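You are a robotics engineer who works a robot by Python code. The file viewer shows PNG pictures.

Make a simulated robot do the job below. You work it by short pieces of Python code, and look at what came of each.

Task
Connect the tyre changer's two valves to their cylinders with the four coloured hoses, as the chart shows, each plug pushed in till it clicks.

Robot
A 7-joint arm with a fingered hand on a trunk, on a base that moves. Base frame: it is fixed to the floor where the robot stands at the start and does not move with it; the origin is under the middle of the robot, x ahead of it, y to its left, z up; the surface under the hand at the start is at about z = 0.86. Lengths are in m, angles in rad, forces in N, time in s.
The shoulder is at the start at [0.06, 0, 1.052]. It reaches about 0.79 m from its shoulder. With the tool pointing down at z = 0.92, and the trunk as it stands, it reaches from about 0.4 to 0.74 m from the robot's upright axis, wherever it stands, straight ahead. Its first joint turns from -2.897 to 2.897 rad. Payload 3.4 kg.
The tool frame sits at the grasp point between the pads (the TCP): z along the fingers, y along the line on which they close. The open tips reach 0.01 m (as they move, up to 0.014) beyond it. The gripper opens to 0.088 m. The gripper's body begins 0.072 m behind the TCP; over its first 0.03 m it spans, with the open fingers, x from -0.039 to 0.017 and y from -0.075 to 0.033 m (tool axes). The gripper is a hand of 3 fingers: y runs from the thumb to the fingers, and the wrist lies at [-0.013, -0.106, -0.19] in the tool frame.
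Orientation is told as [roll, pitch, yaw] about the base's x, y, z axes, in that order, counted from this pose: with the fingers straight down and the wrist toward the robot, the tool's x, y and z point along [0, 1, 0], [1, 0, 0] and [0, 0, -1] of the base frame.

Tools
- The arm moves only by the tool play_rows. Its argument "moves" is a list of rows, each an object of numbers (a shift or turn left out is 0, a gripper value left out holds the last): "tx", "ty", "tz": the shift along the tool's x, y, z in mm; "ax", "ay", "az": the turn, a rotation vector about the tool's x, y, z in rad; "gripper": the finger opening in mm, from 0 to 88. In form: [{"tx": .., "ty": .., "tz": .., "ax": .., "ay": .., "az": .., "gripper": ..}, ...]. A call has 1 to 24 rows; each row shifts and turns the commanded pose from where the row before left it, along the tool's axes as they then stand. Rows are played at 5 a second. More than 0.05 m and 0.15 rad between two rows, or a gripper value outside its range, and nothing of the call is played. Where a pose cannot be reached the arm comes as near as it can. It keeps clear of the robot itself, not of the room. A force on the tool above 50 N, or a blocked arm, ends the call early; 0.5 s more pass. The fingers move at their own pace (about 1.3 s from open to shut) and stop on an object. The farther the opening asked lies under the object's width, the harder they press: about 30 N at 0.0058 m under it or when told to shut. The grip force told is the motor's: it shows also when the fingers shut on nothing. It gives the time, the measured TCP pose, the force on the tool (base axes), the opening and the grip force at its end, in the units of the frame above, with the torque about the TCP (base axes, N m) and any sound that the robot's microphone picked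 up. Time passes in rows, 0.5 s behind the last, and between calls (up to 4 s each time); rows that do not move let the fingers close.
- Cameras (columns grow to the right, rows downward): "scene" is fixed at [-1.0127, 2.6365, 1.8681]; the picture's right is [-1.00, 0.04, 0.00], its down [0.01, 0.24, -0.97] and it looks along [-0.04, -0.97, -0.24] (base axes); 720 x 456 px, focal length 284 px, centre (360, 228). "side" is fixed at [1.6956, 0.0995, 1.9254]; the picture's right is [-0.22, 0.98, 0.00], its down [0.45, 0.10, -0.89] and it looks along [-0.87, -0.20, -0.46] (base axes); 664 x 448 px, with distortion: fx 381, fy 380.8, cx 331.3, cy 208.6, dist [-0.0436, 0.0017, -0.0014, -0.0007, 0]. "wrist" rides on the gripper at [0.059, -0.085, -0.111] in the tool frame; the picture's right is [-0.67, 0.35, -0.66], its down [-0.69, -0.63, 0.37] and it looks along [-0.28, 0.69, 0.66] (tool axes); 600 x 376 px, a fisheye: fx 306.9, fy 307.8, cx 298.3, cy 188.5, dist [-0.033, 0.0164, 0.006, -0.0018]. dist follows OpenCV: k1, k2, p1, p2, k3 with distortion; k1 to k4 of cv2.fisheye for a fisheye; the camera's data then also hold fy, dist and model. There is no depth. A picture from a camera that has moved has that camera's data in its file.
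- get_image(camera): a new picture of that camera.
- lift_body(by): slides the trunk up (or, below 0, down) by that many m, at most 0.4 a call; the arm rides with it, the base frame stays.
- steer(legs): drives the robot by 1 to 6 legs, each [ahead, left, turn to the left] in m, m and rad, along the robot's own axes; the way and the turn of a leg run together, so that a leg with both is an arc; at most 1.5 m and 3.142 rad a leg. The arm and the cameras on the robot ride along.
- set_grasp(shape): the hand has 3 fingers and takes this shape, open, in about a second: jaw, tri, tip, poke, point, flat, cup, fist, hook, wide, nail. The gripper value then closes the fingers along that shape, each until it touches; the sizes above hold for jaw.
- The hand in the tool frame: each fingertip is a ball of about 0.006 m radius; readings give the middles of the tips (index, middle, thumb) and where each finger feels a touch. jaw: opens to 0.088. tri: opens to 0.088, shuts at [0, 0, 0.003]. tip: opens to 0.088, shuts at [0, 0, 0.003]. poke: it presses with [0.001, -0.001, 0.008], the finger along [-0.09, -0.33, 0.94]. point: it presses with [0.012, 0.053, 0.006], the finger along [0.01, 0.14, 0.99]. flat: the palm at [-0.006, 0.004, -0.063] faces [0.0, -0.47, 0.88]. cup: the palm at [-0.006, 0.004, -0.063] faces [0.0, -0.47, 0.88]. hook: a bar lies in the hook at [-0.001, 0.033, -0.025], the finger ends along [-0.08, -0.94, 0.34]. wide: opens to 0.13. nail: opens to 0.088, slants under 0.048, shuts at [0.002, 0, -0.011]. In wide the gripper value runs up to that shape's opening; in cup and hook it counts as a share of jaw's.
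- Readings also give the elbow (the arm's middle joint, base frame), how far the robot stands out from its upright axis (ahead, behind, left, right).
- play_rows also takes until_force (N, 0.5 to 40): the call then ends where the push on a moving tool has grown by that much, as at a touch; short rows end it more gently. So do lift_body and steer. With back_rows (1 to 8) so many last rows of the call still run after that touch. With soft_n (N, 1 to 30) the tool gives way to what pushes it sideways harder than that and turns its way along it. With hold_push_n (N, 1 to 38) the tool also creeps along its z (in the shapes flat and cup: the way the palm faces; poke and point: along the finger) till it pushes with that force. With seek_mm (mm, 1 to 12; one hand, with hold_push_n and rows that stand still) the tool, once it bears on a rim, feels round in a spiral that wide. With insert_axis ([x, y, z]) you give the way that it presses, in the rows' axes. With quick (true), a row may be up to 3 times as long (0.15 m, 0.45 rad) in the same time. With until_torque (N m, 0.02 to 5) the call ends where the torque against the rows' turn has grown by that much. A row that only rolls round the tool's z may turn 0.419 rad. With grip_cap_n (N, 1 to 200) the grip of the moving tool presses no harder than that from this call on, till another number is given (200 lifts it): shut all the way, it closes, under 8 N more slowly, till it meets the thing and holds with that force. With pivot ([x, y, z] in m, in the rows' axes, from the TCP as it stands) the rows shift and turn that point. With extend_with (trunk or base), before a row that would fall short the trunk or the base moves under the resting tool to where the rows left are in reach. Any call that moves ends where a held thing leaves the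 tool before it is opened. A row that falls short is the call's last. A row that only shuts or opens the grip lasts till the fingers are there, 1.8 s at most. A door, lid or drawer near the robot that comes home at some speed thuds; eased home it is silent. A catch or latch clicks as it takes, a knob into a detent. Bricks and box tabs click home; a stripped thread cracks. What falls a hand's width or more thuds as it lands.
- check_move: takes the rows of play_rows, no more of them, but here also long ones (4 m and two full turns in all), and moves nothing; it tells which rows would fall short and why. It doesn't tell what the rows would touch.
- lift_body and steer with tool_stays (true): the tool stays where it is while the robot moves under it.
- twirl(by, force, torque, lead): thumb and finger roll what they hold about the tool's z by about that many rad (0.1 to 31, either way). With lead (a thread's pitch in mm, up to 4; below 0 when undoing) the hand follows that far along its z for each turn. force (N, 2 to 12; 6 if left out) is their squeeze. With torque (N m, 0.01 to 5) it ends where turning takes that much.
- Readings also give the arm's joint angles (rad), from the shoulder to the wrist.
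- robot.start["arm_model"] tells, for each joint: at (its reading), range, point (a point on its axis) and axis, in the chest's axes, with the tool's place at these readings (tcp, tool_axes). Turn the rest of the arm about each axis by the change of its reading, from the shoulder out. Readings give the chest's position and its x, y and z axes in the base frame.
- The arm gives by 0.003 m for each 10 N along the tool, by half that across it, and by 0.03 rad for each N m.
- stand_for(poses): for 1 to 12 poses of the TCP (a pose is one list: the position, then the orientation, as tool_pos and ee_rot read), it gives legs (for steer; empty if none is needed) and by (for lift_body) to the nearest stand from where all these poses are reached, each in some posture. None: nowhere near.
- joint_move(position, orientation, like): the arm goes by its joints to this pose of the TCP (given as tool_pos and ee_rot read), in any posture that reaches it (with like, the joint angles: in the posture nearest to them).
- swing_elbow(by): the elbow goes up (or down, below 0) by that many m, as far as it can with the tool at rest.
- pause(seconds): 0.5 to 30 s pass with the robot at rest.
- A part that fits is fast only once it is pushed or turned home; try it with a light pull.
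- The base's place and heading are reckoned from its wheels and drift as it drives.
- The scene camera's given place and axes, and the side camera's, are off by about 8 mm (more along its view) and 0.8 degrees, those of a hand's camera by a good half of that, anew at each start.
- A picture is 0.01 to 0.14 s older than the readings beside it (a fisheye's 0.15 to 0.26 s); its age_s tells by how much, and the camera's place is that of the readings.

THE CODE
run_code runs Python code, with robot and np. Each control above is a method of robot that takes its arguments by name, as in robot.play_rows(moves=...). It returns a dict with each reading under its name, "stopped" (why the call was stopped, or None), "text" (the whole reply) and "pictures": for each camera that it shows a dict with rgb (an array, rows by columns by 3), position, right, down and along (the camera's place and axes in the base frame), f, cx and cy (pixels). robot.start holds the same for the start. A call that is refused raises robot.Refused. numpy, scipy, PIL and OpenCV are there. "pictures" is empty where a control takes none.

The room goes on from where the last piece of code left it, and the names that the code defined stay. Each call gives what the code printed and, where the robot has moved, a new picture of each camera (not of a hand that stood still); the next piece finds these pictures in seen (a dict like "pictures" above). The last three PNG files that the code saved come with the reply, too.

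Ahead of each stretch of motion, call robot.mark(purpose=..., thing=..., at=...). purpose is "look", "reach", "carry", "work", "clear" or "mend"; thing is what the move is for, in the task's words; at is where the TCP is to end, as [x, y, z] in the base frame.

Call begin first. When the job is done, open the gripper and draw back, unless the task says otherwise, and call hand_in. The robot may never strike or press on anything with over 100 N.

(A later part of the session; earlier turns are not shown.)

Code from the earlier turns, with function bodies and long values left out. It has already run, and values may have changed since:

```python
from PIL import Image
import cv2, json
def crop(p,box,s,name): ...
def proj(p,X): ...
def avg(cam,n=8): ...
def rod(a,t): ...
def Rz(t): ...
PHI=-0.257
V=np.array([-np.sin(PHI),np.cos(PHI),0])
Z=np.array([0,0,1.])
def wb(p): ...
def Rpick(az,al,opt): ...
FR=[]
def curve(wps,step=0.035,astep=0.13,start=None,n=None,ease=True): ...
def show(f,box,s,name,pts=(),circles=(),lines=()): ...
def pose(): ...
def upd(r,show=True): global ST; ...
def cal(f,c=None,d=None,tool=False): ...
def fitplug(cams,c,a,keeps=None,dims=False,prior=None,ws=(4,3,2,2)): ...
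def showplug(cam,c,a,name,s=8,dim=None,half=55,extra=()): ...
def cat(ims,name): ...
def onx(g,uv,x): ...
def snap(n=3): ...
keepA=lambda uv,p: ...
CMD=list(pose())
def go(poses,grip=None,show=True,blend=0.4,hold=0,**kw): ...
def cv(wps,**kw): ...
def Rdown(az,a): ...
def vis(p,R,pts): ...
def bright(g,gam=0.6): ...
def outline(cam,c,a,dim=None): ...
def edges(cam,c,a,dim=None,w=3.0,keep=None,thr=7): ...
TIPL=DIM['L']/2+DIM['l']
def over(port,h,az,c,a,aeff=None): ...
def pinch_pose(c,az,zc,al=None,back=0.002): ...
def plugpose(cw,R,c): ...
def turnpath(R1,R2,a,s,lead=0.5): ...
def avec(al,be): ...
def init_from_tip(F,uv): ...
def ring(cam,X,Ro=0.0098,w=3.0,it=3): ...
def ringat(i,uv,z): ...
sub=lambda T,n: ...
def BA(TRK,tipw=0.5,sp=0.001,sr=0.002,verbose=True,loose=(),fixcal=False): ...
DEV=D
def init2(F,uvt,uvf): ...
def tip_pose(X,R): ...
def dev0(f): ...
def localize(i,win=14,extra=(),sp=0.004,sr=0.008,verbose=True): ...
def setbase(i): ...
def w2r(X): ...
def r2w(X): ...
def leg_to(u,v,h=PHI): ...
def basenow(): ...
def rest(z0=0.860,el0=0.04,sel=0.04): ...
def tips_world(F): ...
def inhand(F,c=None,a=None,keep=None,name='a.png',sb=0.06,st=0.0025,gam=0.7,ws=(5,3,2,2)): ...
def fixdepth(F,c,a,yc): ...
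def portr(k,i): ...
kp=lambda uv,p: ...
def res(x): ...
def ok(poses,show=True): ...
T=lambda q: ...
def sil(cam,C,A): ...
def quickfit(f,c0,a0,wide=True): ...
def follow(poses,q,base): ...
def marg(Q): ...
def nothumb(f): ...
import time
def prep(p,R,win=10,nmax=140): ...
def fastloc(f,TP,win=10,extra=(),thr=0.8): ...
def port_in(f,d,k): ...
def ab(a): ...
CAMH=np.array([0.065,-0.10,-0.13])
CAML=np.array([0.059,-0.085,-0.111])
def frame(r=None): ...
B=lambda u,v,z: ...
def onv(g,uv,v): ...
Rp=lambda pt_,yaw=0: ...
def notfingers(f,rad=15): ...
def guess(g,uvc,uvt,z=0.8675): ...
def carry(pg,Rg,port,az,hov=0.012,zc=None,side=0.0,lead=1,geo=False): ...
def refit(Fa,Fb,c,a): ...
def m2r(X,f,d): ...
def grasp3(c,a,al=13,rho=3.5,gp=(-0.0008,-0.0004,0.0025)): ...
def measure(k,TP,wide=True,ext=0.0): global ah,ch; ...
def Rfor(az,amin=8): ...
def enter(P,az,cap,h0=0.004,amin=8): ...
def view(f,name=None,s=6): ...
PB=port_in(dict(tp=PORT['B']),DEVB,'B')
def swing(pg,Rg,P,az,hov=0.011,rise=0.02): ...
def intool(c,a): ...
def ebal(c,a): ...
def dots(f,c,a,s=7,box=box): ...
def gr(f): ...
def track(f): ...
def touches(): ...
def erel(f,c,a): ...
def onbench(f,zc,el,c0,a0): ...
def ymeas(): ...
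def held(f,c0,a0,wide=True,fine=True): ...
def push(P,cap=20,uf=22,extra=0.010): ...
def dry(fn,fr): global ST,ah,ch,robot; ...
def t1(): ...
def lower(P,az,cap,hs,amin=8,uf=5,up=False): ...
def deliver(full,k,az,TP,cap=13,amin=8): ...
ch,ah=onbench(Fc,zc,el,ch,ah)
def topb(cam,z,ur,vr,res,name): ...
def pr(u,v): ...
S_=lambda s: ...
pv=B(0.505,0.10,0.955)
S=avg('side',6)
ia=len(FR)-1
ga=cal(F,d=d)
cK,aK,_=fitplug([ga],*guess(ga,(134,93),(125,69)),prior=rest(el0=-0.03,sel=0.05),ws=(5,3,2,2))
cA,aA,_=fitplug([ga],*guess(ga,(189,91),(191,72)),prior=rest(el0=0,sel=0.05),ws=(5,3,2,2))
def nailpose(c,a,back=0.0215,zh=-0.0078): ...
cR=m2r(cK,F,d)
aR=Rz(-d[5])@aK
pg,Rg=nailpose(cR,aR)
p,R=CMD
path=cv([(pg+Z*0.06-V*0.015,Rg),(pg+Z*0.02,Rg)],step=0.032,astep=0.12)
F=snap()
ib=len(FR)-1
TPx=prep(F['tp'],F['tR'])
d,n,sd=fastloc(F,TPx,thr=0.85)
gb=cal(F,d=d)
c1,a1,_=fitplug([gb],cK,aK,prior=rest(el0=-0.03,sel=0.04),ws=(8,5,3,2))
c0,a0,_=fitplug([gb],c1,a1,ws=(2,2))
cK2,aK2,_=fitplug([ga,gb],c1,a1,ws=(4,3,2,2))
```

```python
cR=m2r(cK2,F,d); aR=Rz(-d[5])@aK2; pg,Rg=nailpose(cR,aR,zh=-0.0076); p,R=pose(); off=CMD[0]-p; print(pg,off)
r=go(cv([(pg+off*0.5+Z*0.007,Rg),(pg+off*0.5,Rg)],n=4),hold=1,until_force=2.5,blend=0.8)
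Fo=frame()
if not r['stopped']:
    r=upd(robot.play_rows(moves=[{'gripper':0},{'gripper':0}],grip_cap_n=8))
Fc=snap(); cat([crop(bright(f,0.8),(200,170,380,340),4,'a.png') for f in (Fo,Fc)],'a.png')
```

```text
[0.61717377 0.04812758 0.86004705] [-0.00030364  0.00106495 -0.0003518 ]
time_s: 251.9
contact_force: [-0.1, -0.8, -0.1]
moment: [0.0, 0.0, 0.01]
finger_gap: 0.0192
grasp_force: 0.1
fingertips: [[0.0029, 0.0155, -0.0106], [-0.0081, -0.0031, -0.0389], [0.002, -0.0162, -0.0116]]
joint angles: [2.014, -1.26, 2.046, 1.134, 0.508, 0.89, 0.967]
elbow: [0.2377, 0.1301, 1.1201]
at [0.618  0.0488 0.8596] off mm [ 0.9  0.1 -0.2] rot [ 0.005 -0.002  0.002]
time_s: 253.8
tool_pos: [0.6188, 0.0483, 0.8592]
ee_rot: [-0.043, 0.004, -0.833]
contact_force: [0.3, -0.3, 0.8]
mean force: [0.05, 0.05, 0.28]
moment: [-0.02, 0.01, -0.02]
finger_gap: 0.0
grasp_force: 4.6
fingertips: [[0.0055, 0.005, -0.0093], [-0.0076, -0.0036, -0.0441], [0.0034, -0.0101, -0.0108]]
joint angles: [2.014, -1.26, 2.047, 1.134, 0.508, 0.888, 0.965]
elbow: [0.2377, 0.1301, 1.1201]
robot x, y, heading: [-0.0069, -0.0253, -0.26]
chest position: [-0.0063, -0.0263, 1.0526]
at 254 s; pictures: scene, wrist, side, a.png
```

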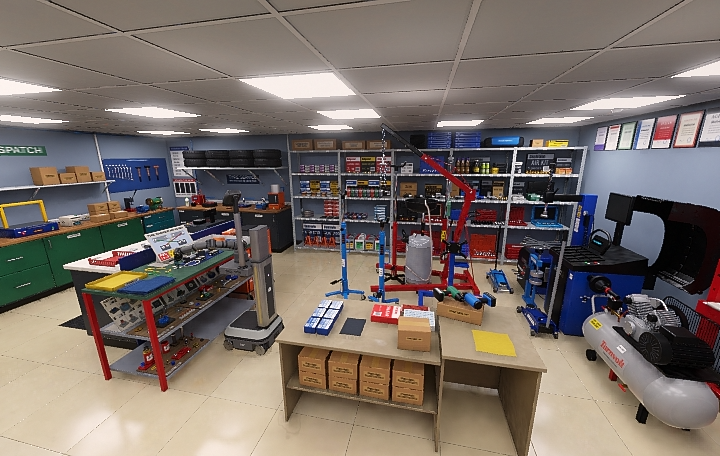

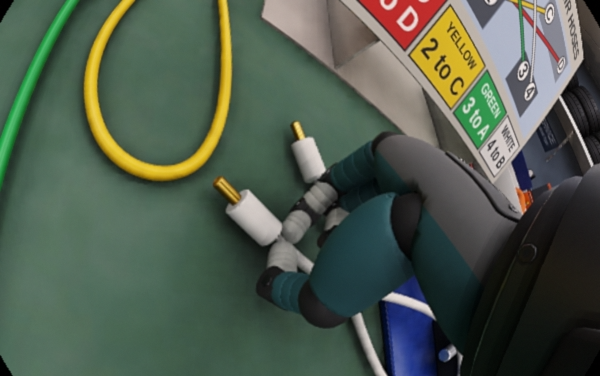

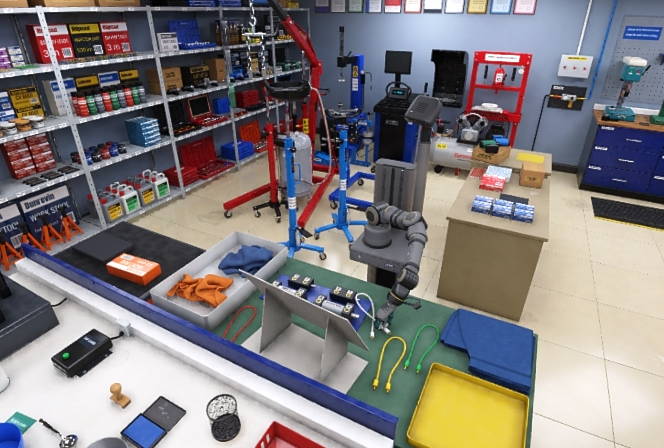

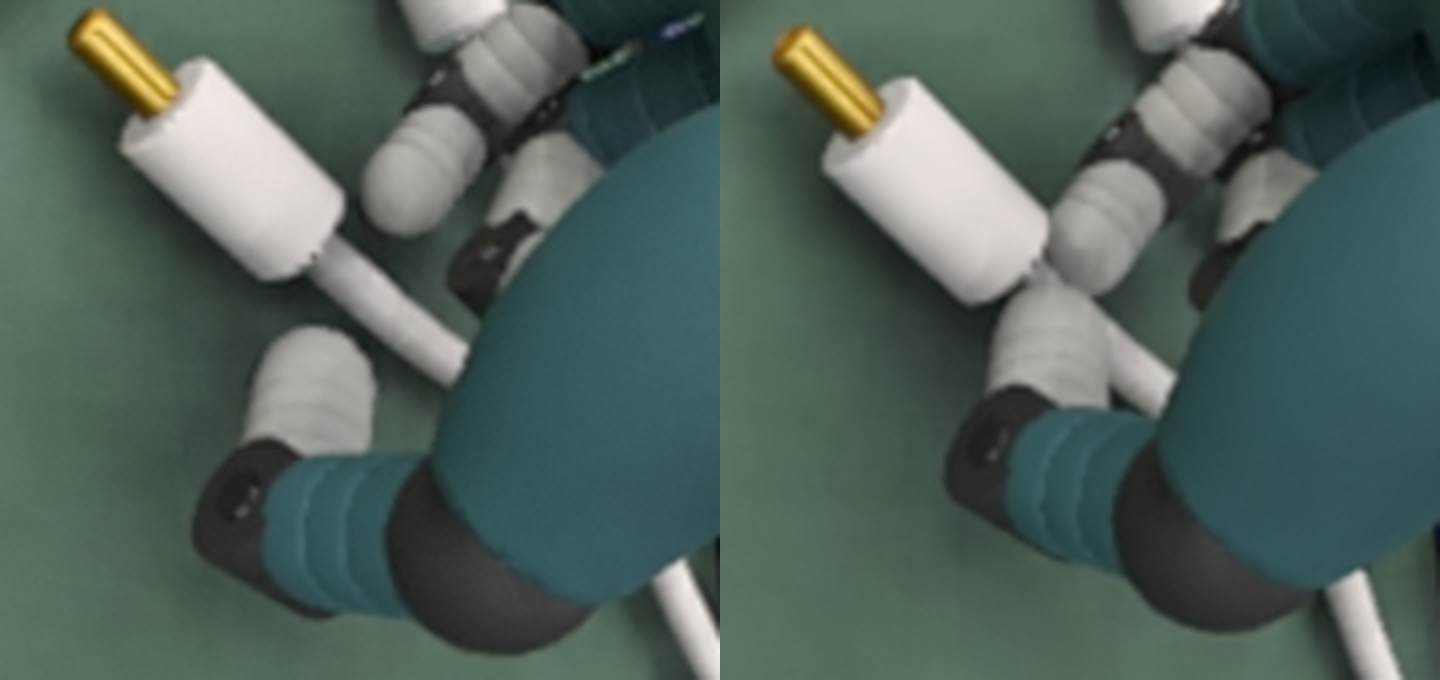

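```python
def Rq(az,pit,roll):
    """tool x at that bench bearing, pitched down; then rolled about x with the thumb side going under (degrees)"""
    R=Rpick(PHI+np.radians(az),-np.radians(pit),2); return rod(R[:,0],-np.radians(roll))@R if False else R@rod(np.array([1.,0,0]),-np.radians(roll))
print(np.round(wb(Rq(0,0,90)[:,1]),2),np.round(wb(Rq(0,0,90)[:,2]),2),np.round(wb(Rq(-7,90,90)[:,2]),2))
PIN=np.array([0.003,-0.0022,-0.007])   # the hose between the nails
def at(u,v,z,R): return B(u,v,z)-R@PIN,R
def nfit(f,c0,a0,ws=(6,4,2,2),gam=0.8):
    g=bright(cal(f,tool=True),gam); k=notfingers(f,13) if False else None
    T=proj(g,np.array(f['st']['fingertips'])); k=lambda uv,p: np.linalg.norm(uv-T[0])>14 and np.linalg.norm(uv-T[2])>15
    c,a,_=fitplug([g],c0,a0,keeps=[k],ws=ws); return c,a
cn,an=nfit(Fc,np.array([0.024,-0.002,-0.007]),avec(0,3)); print(np.round(cn*1000,1),ab(an),'rear',np.round((cn-an*0.0215)*1000,1))
up=Fc['tR'].T@Z; h=cR[2]-Fc['tp'][2]
cb,ab_,_=fitplug([bright(cal(Fc,tool=True),0.8)],cn,an,prior=lambda c,a:np.array([(c@up-h)/0.0002,(a@up-aR[2])/0.01]),ws=(2,2)); print('on bench',np.round(cb*1000,1),ab(ab_),'rear',np.round((cb-ab_*0.0215)*1000,1))
CMD[:]=list(pose()); p,R=CMD
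W1=[(p+Z*0.012,R),at(0.595,0.17,0.925,Rq(48,-8,12)),at(0.595,0.12,0.975,Rq(38,-14,32))]
W2=[at(0.605,0.04,1.03,Rq(20,-8,55)),at(0.615,-0.02,1.045,Rq(5,40,78)),at(0.622,-0.048,1.005,Rq(-7,80,88))]
path=cv(W1+W2,step=0.025,astep=0.12); print(len(path),ok(path))
for p_,R_ in path[::2]: print(np.round(wb(p_+R_@(cn+an*TIPL)),3),np.round(wb(p_+R_@CAMH),3),np.round(wb(p_+R_@[-0.013,-0.106,-0.19]),3))
```

```text
[ 0. -0.  1.] [ 0. -1. -0.] [-0.12 -0.99 -0.  ]
fit n [51] rms px 0.27 sd mm/mrad [ 0.1  0.4  0.5 14.  19.5]
[22.  -3.8 -8.7] [-11.5  -5.7] rear [ 1.1 -1.7 -4.4]
fit n [57] rms px 0.39 sd mm/mrad [ 0.1  0.1  0.2  8.3 10.2]
on bench [22.1 -3.2 -7.8] [0.3 2.5] rear [ 0.6 -4.1 -7.9]
27 True
[0.606 0.247 0.883] [0.54  0.317 0.999] [0.494 0.257 1.062]
[0.616 0.218 0.922] [0.538 0.296 1.024] [0.474 0.242 1.076]
[0.624 0.187 0.954] [0.539 0.28  1.037] [0.46  0.237 1.078]
[0.624 0.158 0.982] [0.54  0.269 1.04 ] [0.451 0.24  1.071]
[0.63  0.123 1.006] [0.56  0.252 1.041] [0.466 0.242 1.068]
[0.638 0.084 1.028] [0.589 0.226 1.038] [0.494 0.234 1.061]
[0.645 0.055 1.036] [0.613 0.201 1.024] [0.52  0.225 1.046]
[0.648 0.035 1.032] [0.618 0.18  1.005] [0.531 0.21  1.04 ]
[0.649 0.017 1.027] [0.617 0.159 0.986] [0.538 0.197 1.03 ]
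[6.480e-01 1.000e-03 1.021e+00] [0.612 0.136 0.965] [0.543 0.184 1.018]
[ 0.645 -0.015  1.012] [0.601 0.115 0.951] [0.544 0.171 1.009]
[ 0.639 -0.027  0.998] [0.584 0.103 0.944] [0.543 0.161 1.013]
[ 0.633 -0.037  0.978] [0.568 0.092 0.935] [0.544 0.153 1.009]
[ 0.627 -0.043  0.962] [0.557 0.086 0.928] [0.547 0.148 1.004]
at 254 s; pictures: scene, wrist, side
```

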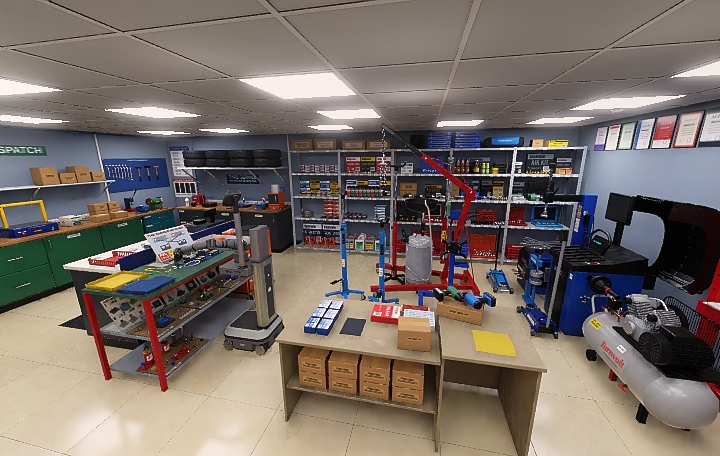

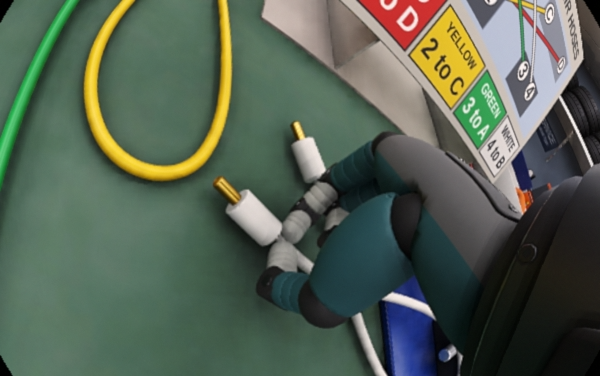

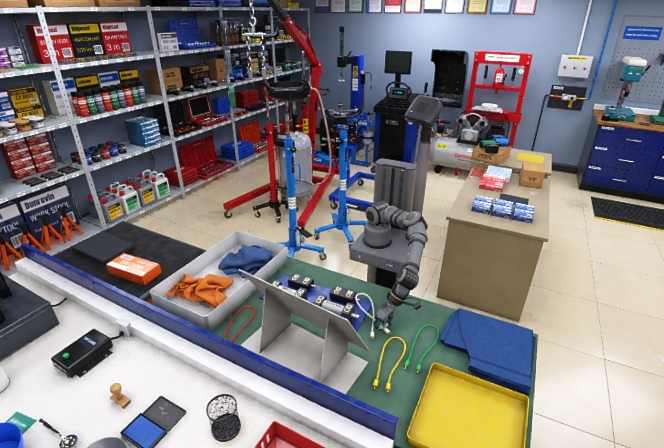

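```python
import inspect
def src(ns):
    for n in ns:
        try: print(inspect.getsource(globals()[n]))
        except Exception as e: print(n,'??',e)
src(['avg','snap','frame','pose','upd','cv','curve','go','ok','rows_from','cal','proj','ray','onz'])
```

```text
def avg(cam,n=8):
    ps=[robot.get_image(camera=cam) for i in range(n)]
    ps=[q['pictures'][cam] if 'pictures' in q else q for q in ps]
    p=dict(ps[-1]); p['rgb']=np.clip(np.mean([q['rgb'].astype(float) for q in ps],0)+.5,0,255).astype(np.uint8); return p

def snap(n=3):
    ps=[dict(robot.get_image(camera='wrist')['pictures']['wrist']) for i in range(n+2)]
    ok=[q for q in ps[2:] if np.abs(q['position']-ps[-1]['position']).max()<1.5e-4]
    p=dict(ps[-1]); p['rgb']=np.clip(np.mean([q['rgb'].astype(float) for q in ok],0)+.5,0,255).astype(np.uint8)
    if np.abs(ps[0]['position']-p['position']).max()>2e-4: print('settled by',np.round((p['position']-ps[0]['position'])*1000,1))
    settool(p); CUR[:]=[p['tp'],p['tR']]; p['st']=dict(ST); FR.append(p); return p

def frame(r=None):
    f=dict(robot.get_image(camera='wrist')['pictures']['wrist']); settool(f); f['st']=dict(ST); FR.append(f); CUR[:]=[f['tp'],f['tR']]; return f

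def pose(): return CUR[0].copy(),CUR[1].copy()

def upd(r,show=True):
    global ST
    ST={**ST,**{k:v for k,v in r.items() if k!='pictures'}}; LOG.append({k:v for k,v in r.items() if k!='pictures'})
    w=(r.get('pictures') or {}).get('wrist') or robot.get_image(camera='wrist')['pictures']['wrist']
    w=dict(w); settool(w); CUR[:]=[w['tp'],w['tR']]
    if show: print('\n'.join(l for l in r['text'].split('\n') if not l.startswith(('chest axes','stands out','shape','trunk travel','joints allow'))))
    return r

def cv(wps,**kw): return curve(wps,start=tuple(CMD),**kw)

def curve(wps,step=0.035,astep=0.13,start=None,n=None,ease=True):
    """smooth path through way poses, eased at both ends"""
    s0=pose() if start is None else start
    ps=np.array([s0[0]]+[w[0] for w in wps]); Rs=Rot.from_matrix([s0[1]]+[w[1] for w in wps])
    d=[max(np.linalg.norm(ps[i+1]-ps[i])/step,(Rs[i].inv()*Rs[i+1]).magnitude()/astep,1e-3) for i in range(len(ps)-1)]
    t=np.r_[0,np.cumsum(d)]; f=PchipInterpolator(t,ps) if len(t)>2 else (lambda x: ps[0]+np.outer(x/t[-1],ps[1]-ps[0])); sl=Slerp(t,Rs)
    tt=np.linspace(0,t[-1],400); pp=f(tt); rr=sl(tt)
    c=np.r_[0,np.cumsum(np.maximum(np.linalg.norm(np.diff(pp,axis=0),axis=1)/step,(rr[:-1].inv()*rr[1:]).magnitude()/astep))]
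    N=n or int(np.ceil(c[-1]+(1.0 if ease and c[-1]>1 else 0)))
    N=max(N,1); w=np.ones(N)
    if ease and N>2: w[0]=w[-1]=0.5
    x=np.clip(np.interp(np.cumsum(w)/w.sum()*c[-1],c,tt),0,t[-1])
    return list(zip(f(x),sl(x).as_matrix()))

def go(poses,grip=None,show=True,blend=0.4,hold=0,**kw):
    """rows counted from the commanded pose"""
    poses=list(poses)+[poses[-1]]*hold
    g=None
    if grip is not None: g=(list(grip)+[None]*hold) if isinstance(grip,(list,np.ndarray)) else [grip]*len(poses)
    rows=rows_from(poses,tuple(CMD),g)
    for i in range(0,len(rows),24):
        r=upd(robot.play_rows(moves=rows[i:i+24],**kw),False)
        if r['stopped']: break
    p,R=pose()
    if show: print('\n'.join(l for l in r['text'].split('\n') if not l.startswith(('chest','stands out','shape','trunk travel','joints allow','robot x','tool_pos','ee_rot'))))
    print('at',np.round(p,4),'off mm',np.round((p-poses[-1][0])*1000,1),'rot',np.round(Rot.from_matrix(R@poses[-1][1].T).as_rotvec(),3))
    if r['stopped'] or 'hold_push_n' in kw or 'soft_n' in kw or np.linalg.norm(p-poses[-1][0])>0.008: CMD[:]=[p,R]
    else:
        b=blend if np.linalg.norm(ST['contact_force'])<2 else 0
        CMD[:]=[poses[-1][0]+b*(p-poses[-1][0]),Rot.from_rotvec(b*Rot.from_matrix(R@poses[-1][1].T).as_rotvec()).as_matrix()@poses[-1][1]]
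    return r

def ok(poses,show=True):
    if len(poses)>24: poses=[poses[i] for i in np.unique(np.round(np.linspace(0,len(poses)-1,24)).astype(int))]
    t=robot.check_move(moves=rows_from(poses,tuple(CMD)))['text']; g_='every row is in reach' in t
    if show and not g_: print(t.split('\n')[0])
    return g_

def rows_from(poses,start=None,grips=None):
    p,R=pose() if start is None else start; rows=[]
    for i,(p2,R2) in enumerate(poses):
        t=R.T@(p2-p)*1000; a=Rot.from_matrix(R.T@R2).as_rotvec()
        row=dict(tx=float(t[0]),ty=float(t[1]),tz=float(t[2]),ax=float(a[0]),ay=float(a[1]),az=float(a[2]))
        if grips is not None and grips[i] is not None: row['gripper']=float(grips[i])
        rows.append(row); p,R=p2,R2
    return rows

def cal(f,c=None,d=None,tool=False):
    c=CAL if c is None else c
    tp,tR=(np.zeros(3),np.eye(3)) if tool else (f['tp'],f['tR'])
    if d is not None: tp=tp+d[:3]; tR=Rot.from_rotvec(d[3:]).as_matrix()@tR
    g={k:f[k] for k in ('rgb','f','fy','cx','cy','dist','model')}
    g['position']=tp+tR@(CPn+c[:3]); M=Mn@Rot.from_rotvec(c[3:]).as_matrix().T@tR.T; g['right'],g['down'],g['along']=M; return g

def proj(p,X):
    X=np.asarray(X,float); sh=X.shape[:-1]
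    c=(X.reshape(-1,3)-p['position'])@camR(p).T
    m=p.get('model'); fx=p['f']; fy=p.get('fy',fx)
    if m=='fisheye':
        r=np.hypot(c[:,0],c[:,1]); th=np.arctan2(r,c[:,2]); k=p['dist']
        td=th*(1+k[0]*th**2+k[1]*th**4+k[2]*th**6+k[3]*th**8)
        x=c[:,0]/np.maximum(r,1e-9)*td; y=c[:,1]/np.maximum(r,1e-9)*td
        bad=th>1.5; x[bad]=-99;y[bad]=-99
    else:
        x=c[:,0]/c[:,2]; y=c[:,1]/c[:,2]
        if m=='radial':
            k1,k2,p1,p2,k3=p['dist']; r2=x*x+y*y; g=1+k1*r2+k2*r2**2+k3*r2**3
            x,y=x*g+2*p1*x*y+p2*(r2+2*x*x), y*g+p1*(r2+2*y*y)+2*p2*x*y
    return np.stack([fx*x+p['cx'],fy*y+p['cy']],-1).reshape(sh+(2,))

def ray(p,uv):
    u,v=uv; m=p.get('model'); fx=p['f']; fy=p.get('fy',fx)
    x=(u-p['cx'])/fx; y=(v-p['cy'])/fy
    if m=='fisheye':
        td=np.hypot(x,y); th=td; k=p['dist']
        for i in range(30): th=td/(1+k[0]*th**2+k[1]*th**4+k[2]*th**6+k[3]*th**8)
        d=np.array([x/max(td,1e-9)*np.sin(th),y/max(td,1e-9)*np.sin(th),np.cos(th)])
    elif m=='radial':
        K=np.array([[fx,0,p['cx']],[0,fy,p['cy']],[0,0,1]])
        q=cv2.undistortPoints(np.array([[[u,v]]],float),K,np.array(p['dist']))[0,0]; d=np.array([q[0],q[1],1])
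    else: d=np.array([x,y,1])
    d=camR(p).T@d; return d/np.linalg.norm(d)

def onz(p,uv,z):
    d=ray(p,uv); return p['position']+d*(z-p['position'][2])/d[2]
at 254 s; pictures: none, as the robot has not moved
```

```python
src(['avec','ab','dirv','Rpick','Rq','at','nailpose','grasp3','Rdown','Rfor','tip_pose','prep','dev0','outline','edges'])
print('PIN',PIN,'ch',ch,'ah',ah,'TIPL',TIPL, 'CAMH',CAMH,'CAML',CAML)
f=snap(); Image.fromarray(f['rgb']).resize((1200,752),Image.LANCZOS).save('w.png')
s=avg('side',4); crop(s,(180,100,520,340),4,'s.png')
sc=avg('scene',4); crop(sc,(60,130,360,330),4,'sc.png')
```

```text
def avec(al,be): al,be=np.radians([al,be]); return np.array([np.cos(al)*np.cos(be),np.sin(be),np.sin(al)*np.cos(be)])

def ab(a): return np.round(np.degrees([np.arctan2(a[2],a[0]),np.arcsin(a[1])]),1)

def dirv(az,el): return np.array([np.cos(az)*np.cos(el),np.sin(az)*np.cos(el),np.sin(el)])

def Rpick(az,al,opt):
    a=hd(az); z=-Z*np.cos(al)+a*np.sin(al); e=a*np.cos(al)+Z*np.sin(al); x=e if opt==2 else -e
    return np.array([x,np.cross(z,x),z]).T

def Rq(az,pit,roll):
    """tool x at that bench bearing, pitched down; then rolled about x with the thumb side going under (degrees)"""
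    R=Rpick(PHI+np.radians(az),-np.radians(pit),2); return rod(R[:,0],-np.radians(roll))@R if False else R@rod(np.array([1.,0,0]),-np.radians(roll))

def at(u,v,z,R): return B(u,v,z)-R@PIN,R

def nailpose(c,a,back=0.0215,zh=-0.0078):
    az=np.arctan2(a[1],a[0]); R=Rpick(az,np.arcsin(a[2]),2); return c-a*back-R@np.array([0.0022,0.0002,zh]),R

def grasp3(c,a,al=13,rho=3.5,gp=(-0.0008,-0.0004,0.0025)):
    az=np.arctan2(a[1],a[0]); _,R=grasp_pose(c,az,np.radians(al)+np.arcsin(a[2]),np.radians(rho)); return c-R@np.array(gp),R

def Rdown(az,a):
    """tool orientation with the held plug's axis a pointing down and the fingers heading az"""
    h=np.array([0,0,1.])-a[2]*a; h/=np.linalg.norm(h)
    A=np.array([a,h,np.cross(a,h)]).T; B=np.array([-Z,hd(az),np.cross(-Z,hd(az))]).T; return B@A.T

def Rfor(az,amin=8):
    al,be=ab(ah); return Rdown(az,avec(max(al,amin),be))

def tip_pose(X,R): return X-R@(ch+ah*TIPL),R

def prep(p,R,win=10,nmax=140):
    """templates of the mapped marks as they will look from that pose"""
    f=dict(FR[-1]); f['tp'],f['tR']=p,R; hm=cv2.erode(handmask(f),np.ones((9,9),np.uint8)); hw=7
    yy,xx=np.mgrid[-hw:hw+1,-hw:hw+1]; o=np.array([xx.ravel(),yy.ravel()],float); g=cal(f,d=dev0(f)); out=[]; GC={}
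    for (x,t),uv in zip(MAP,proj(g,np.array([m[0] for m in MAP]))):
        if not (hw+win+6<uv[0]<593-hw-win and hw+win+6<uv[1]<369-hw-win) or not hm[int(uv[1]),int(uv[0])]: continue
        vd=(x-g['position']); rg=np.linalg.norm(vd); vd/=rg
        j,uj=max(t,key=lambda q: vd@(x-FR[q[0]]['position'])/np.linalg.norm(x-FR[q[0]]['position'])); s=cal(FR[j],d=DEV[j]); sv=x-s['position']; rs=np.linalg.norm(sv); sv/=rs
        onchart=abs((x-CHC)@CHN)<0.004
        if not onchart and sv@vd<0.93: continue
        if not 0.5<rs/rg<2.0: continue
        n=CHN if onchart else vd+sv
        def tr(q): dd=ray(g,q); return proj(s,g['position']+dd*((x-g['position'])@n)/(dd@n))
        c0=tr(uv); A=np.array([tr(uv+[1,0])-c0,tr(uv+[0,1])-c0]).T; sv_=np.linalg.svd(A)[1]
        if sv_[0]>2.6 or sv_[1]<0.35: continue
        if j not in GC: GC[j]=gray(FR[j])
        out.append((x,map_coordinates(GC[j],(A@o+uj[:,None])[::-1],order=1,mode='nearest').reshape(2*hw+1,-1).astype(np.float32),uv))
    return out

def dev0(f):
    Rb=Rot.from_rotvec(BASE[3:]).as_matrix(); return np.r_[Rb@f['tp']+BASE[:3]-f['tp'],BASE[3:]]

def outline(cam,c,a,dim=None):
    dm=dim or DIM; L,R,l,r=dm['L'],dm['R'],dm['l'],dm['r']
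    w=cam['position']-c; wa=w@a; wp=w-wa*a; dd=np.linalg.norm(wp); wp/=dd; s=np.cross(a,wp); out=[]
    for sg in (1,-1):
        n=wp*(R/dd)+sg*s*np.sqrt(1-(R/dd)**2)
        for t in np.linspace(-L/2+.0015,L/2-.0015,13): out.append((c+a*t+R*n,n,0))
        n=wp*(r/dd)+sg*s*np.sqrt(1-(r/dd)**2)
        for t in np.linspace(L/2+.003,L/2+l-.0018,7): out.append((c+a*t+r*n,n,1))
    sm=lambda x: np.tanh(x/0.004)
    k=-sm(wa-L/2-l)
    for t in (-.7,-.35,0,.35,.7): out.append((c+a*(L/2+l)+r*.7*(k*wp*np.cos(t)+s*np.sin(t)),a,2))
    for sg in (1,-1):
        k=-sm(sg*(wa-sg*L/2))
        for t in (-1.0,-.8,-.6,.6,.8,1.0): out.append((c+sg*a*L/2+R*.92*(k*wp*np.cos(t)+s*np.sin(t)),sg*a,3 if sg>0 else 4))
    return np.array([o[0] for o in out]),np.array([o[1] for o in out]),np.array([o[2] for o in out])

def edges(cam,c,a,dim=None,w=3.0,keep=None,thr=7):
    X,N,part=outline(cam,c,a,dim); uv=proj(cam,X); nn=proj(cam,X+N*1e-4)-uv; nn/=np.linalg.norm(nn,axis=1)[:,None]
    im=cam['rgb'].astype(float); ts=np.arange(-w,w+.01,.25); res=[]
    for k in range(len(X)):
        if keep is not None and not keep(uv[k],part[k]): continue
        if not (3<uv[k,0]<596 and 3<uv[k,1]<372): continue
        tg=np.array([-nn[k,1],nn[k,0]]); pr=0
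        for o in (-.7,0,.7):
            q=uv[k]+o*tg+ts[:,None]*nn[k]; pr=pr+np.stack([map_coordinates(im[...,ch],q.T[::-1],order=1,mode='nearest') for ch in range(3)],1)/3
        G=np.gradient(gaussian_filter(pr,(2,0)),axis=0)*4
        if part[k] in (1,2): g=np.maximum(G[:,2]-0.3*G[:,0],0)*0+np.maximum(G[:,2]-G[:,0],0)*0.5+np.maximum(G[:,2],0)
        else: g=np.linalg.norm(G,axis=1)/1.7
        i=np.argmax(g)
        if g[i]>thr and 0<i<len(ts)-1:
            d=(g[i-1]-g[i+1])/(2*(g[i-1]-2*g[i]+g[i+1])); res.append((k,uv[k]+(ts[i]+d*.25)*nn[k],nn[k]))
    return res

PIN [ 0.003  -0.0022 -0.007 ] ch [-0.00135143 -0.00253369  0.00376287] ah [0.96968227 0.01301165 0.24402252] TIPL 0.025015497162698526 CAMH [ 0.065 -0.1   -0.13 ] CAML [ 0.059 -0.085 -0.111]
at 254 s; pictures: w.png, s.png, sc.png
```

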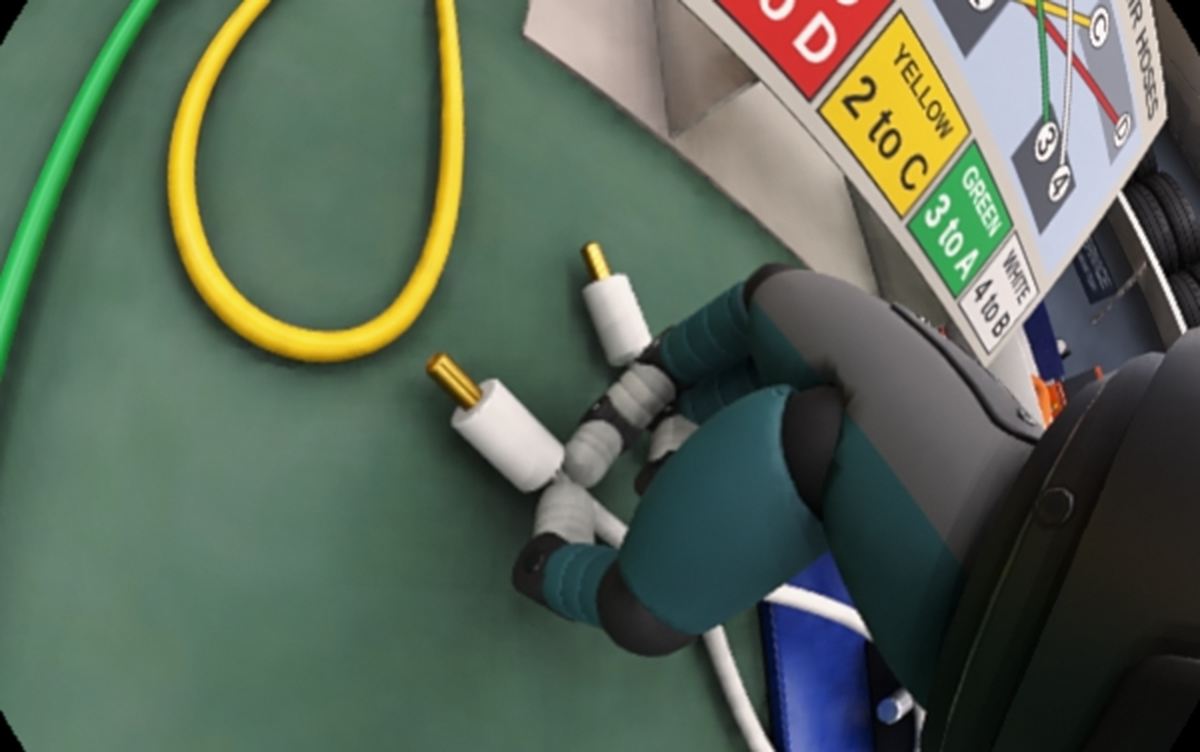

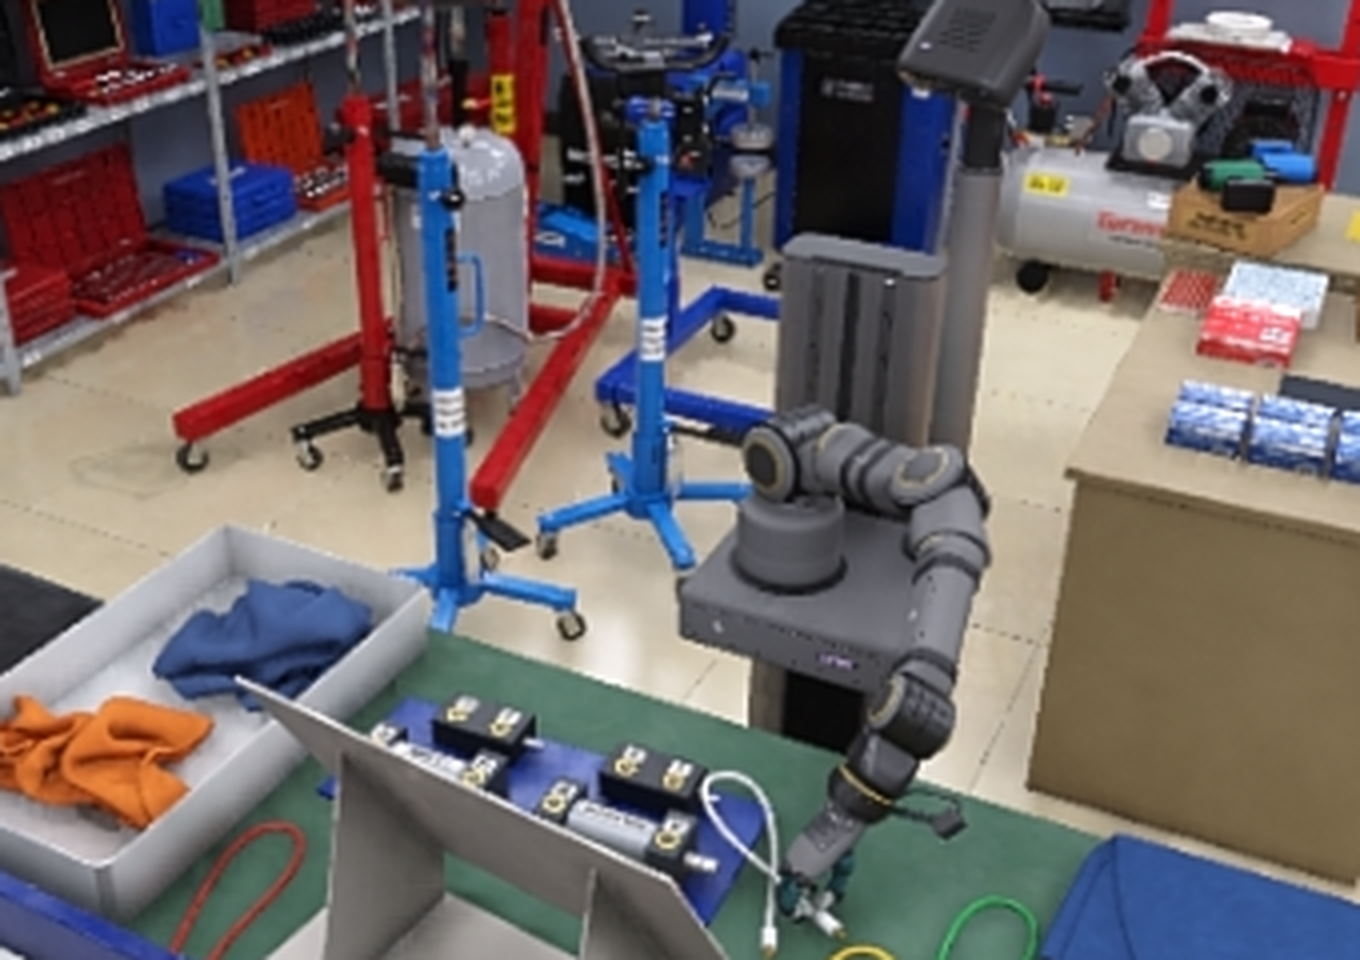

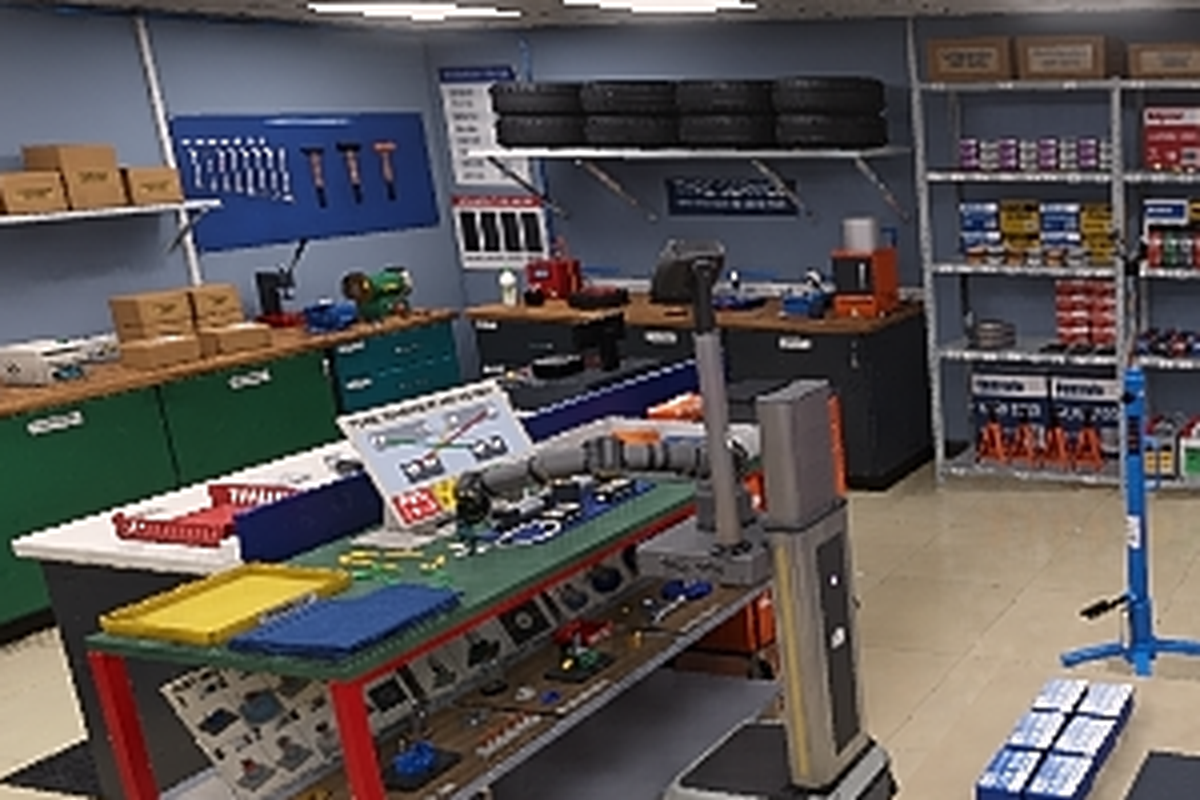

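```python
p,R=CMD
W1=[(p+Z*0.012,R),at(0.595,0.17,0.925,Rq(48,-8,12)),at(0.595,0.12,0.975,Rq(38,-14,32))]
W2=[at(0.605,0.04,1.03,Rq(20,-8,55)),at(0.615,-0.02,1.045,Rq(5,40,78)),at(0.622,-0.048,1.005,Rq(-7,80,88))]
P1=cv(W1,step=0.025,astep=0.12); print(len(P1),ok(P1))
robot.mark(purpose='carry',thing='white hose plug to port B',at=[float(x) for x in PB+Z*0.035])
r=go(P1,hold=1)
f=snap(); F1=f
show(bright(cal(f,tool=True),0.8),(170,130,390,330),5,'a.png',pts=f['st']['fingertips'])
s=avg('side',4); crop(s,(280,230,460,350),6,'s.png')
```

```text
8 True
time_s: 256.6
contact_force: [0.3, -1.1, 0.1]
moment: [0.03, -0.03, 0.02]
finger_gap: 0.0
grasp_force: 4.9
fingertips: [[0.0034, 0.0053, -0.0086], [-0.0082, -0.0027, -0.0461], [0.0025, -0.0084, -0.0107]]
joint angles: [1.752, -1.37, 1.717, 1.443, 0.162, 0.799, 1.644]
elbow: [0.1925, 0.1719, 1.0987]
at [ 0.6061 -0.0416  0.9703] off mm [-1.2  0.9  0.7] rot [-0.003  0.002 -0.004]
at 257 s; pictures: scene, wrist, side, a.png, s.png
```

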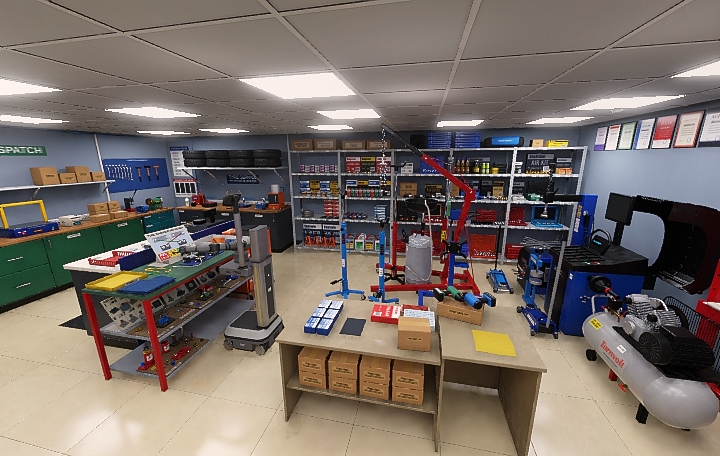

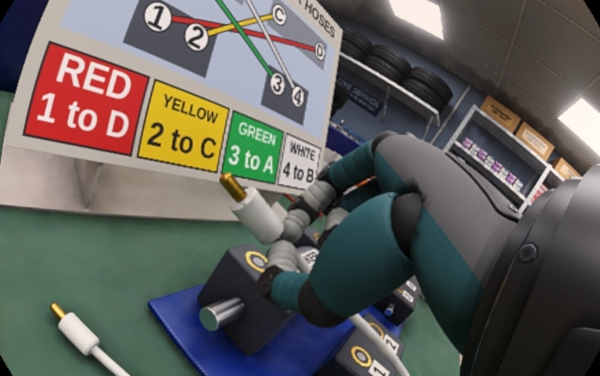

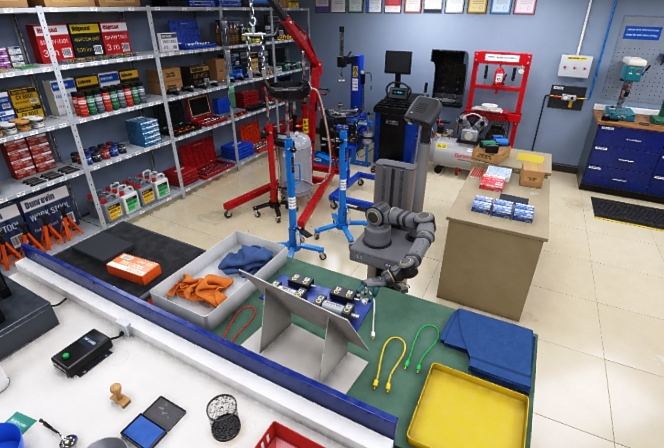

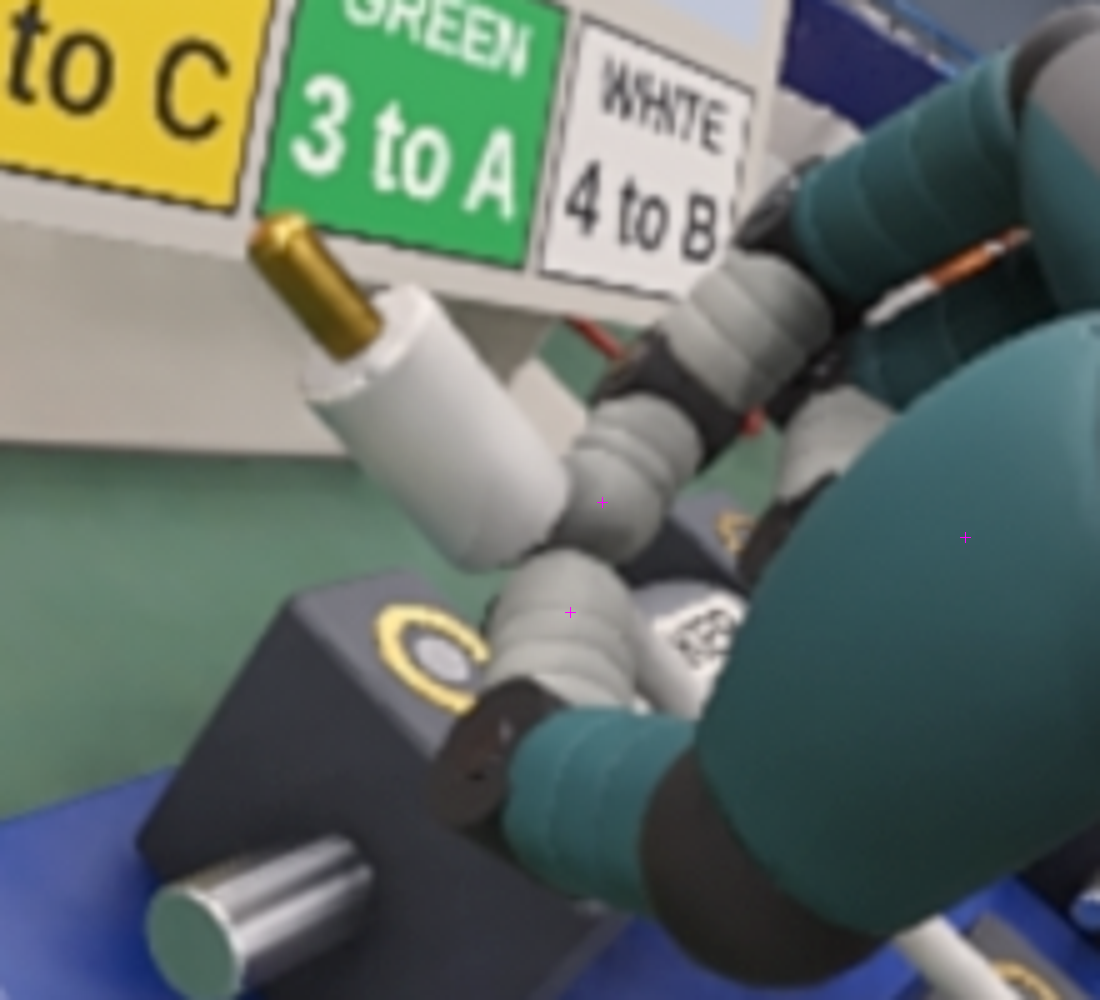

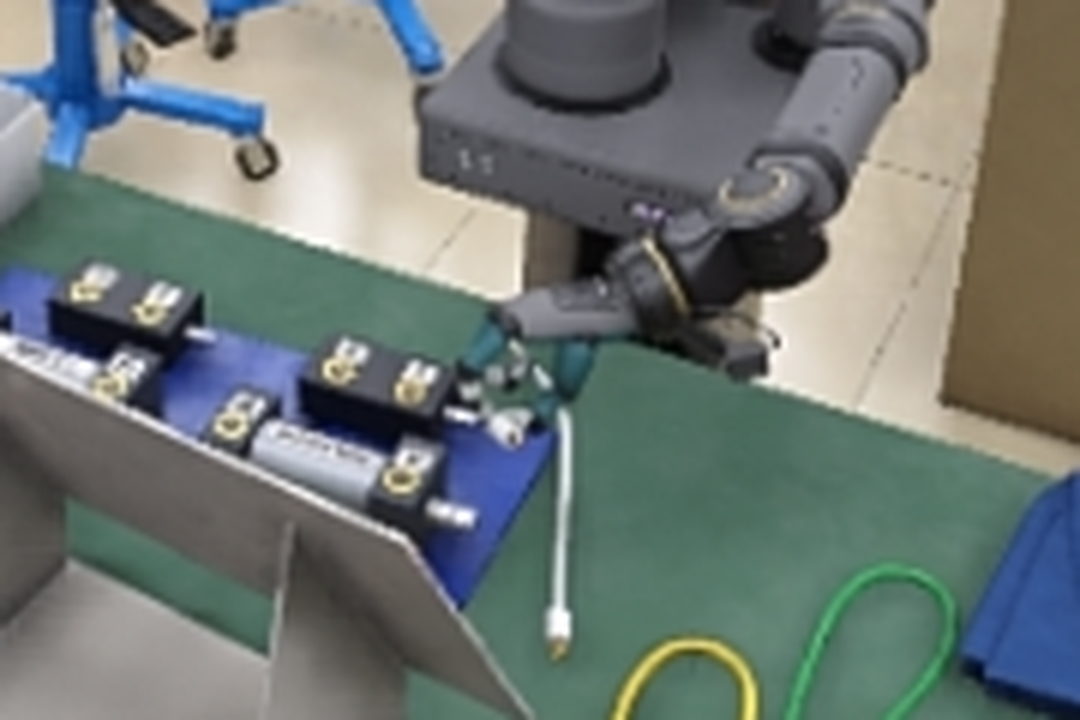

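```python
CR=np.array([0.003,-0.003,-0.0078])
def nprior(sd=0.001):
    def pr(c,a):
        w=CR-c; e=w-(w@a)*a; return e/sd
    return pr
def kf(f):
    g=cal(f,tool=True); T=proj(g,np.array([[0.0045,0.005,-0.009],[0.003,-0.009,-0.0107]]))
    return lambda uv,p: np.linalg.norm(uv-T[0])>14 and np.linalg.norm(uv-T[1])>15
def nsearch(f,a0,wide=40,s0=0.019):
    """coarse search of the plug about the cradle point"""
    g=cal(f,tool=True); I=(255*(f['rgb']/255.)**0.7).astype(np.float32); I=cv2.GaussianBlur(I,(0,0),0.9)
    Gx=cv2.Sobel(I,cv2.CV_32F,1,0,ksize=3)/8; Gy=cv2.Sobel(I,cv2.CV_32F,0,1,ksize=3)/8; Y=((I[...,0]+I[...,1])/2-I[...,2])/(I.mean(2)+30)
    sample=lambda M,uv: cv2.remap(M,uv[...,0].astype(np.float32),uv[...,1].astype(np.float32),cv2.INTER_LINEAR)
    al0,be0=ab(a0); T=proj(g,np.array([[0.0045,0.005,-0.009],[0.003,-0.009,-0.0107]]))
    def mk(Q):
        al,be=np.radians(Q[:,0]),np.radians(Q[:,1]); A=np.c_[np.cos(al)*np.cos(be),np.sin(be),np.sin(al)*np.cos(be)]
        return CR+A*(Q[:,2:3]*1e-3)+np.c_[0*al,Q[:,3],Q[:,4]]*1e-3,A
    def score(Q):
        out=[]
        for i in range(0,len(Q),20000):
            q=Q[i:i+20000]; C,A=mk(q); uv,nn,W=sil(g,C,A); G=sample(Gx,uv)*nn[...,:1]+sample(Gy,uv)*nn[...,1:]
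            e=np.linalg.norm(G,axis=2)/1.7; e=e/(e+8); hid=(np.linalg.norm(uv-T[0],axis=2)<14)|(np.linalg.norm(uv-T[1],axis=2)<15); e[hid]=0.25
            ax=proj(g,C[:,None]+A[:,None]*np.array([0.015,0.018,0.021,0.0235])[None,:,None]); br=np.clip(sample(Y,ax)/0.25,0,1).mean(1)
            out.append(e.sum(1)+6*br-0.25*(q[:,3]**2+q[:,4]**2)/1.5**2-0.1*(q[:,2]-s0*1000)**2/4)
        return np.concatenate(out)
    gr=lambda *v: np.stack(np.meshgrid(*v,indexing='ij'),-1).reshape(-1,5)
    Q=gr(al0+np.arange(-wide,wide+1,3.),be0+np.arange(-24,25,3.),s0*1000+np.arange(-3,6.1,1.5),[-1.5,0,1.5],[-1.5,0,1.5]); q=Q[score(Q).argmax()]
    Q=q+gr(np.arange(-4,4.1,1),np.arange(-4,4.1,1),np.arange(-1,1.1,.5),np.arange(-1,1.1,.5),np.arange(-1,1.1,.5)); s=score(Q); i=s.argmax(); C,A=mk(Q[i:i+1]); print('search',np.round(Q[i],1),round(float(s[i]),1)); return C[0],A[0]
def nhold(f,a0=None,wide=40,sd=0.001):
    c,a=nsearch(f,np.array([1.,0,0]) if a0 is None else a0,wide); g=bright(cal(f,tool=True),0.8)
    c,a,_=fitplug([g],c,a,keeps=[kf(f)],prior=nprior(sd),ws=(2.5,2))
    w=CR-c; print('plug',np.round(c*1000,1),ab(a),'tip',np.round((c+a*TIPL)*1000,1),'cradle miss',np.round((w-(w@a)*a)*1000,1),'world axis(bench)',np.round(wb(f['tR']@a),2)); return c,a
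t=time.time(); c1,a1=nhold(F1); print(time.time()-t)
c0_,a0_=nhold(FR[-2]) if FR[-2] is not F1 else (None,None)
bx=(190,140,320,280)
cat([dots(F1,c1,a1,6,bx),dots(FR[-2],c0_,a0_,6,bx)],'a.png')
```

```text
search [-12.   -1.   19.    0.    1.5] 29.8
fit n [44] rms px 0.28 sd mm/mrad [ 0.2  0.4  0.5 14.2 18.7]
plug [ 21.9  -3.8 -10.8] [-15.1  -3.6] tip [ 46.   -5.3 -17.3] cradle miss [-0.6 -0.4 -2. ] world axis(bench) [0.59 0.7  0.41]
2.0079548358917236
search [23. 19. 20. -1.  0.] 36.3
fit n [52] rms px 0.29 sd mm/mrad [ 0.1  0.4  0.5 24.  29.5]
plug [22.1 -4.4 -9.4] [-11.1  -5.5] tip [ 46.5  -6.8 -14.2] cradle miss [-0.4 -0.4 -2. ] world axis(bench) [0.46 0.88 0.15]
at 257 s; pictures: a.png
```

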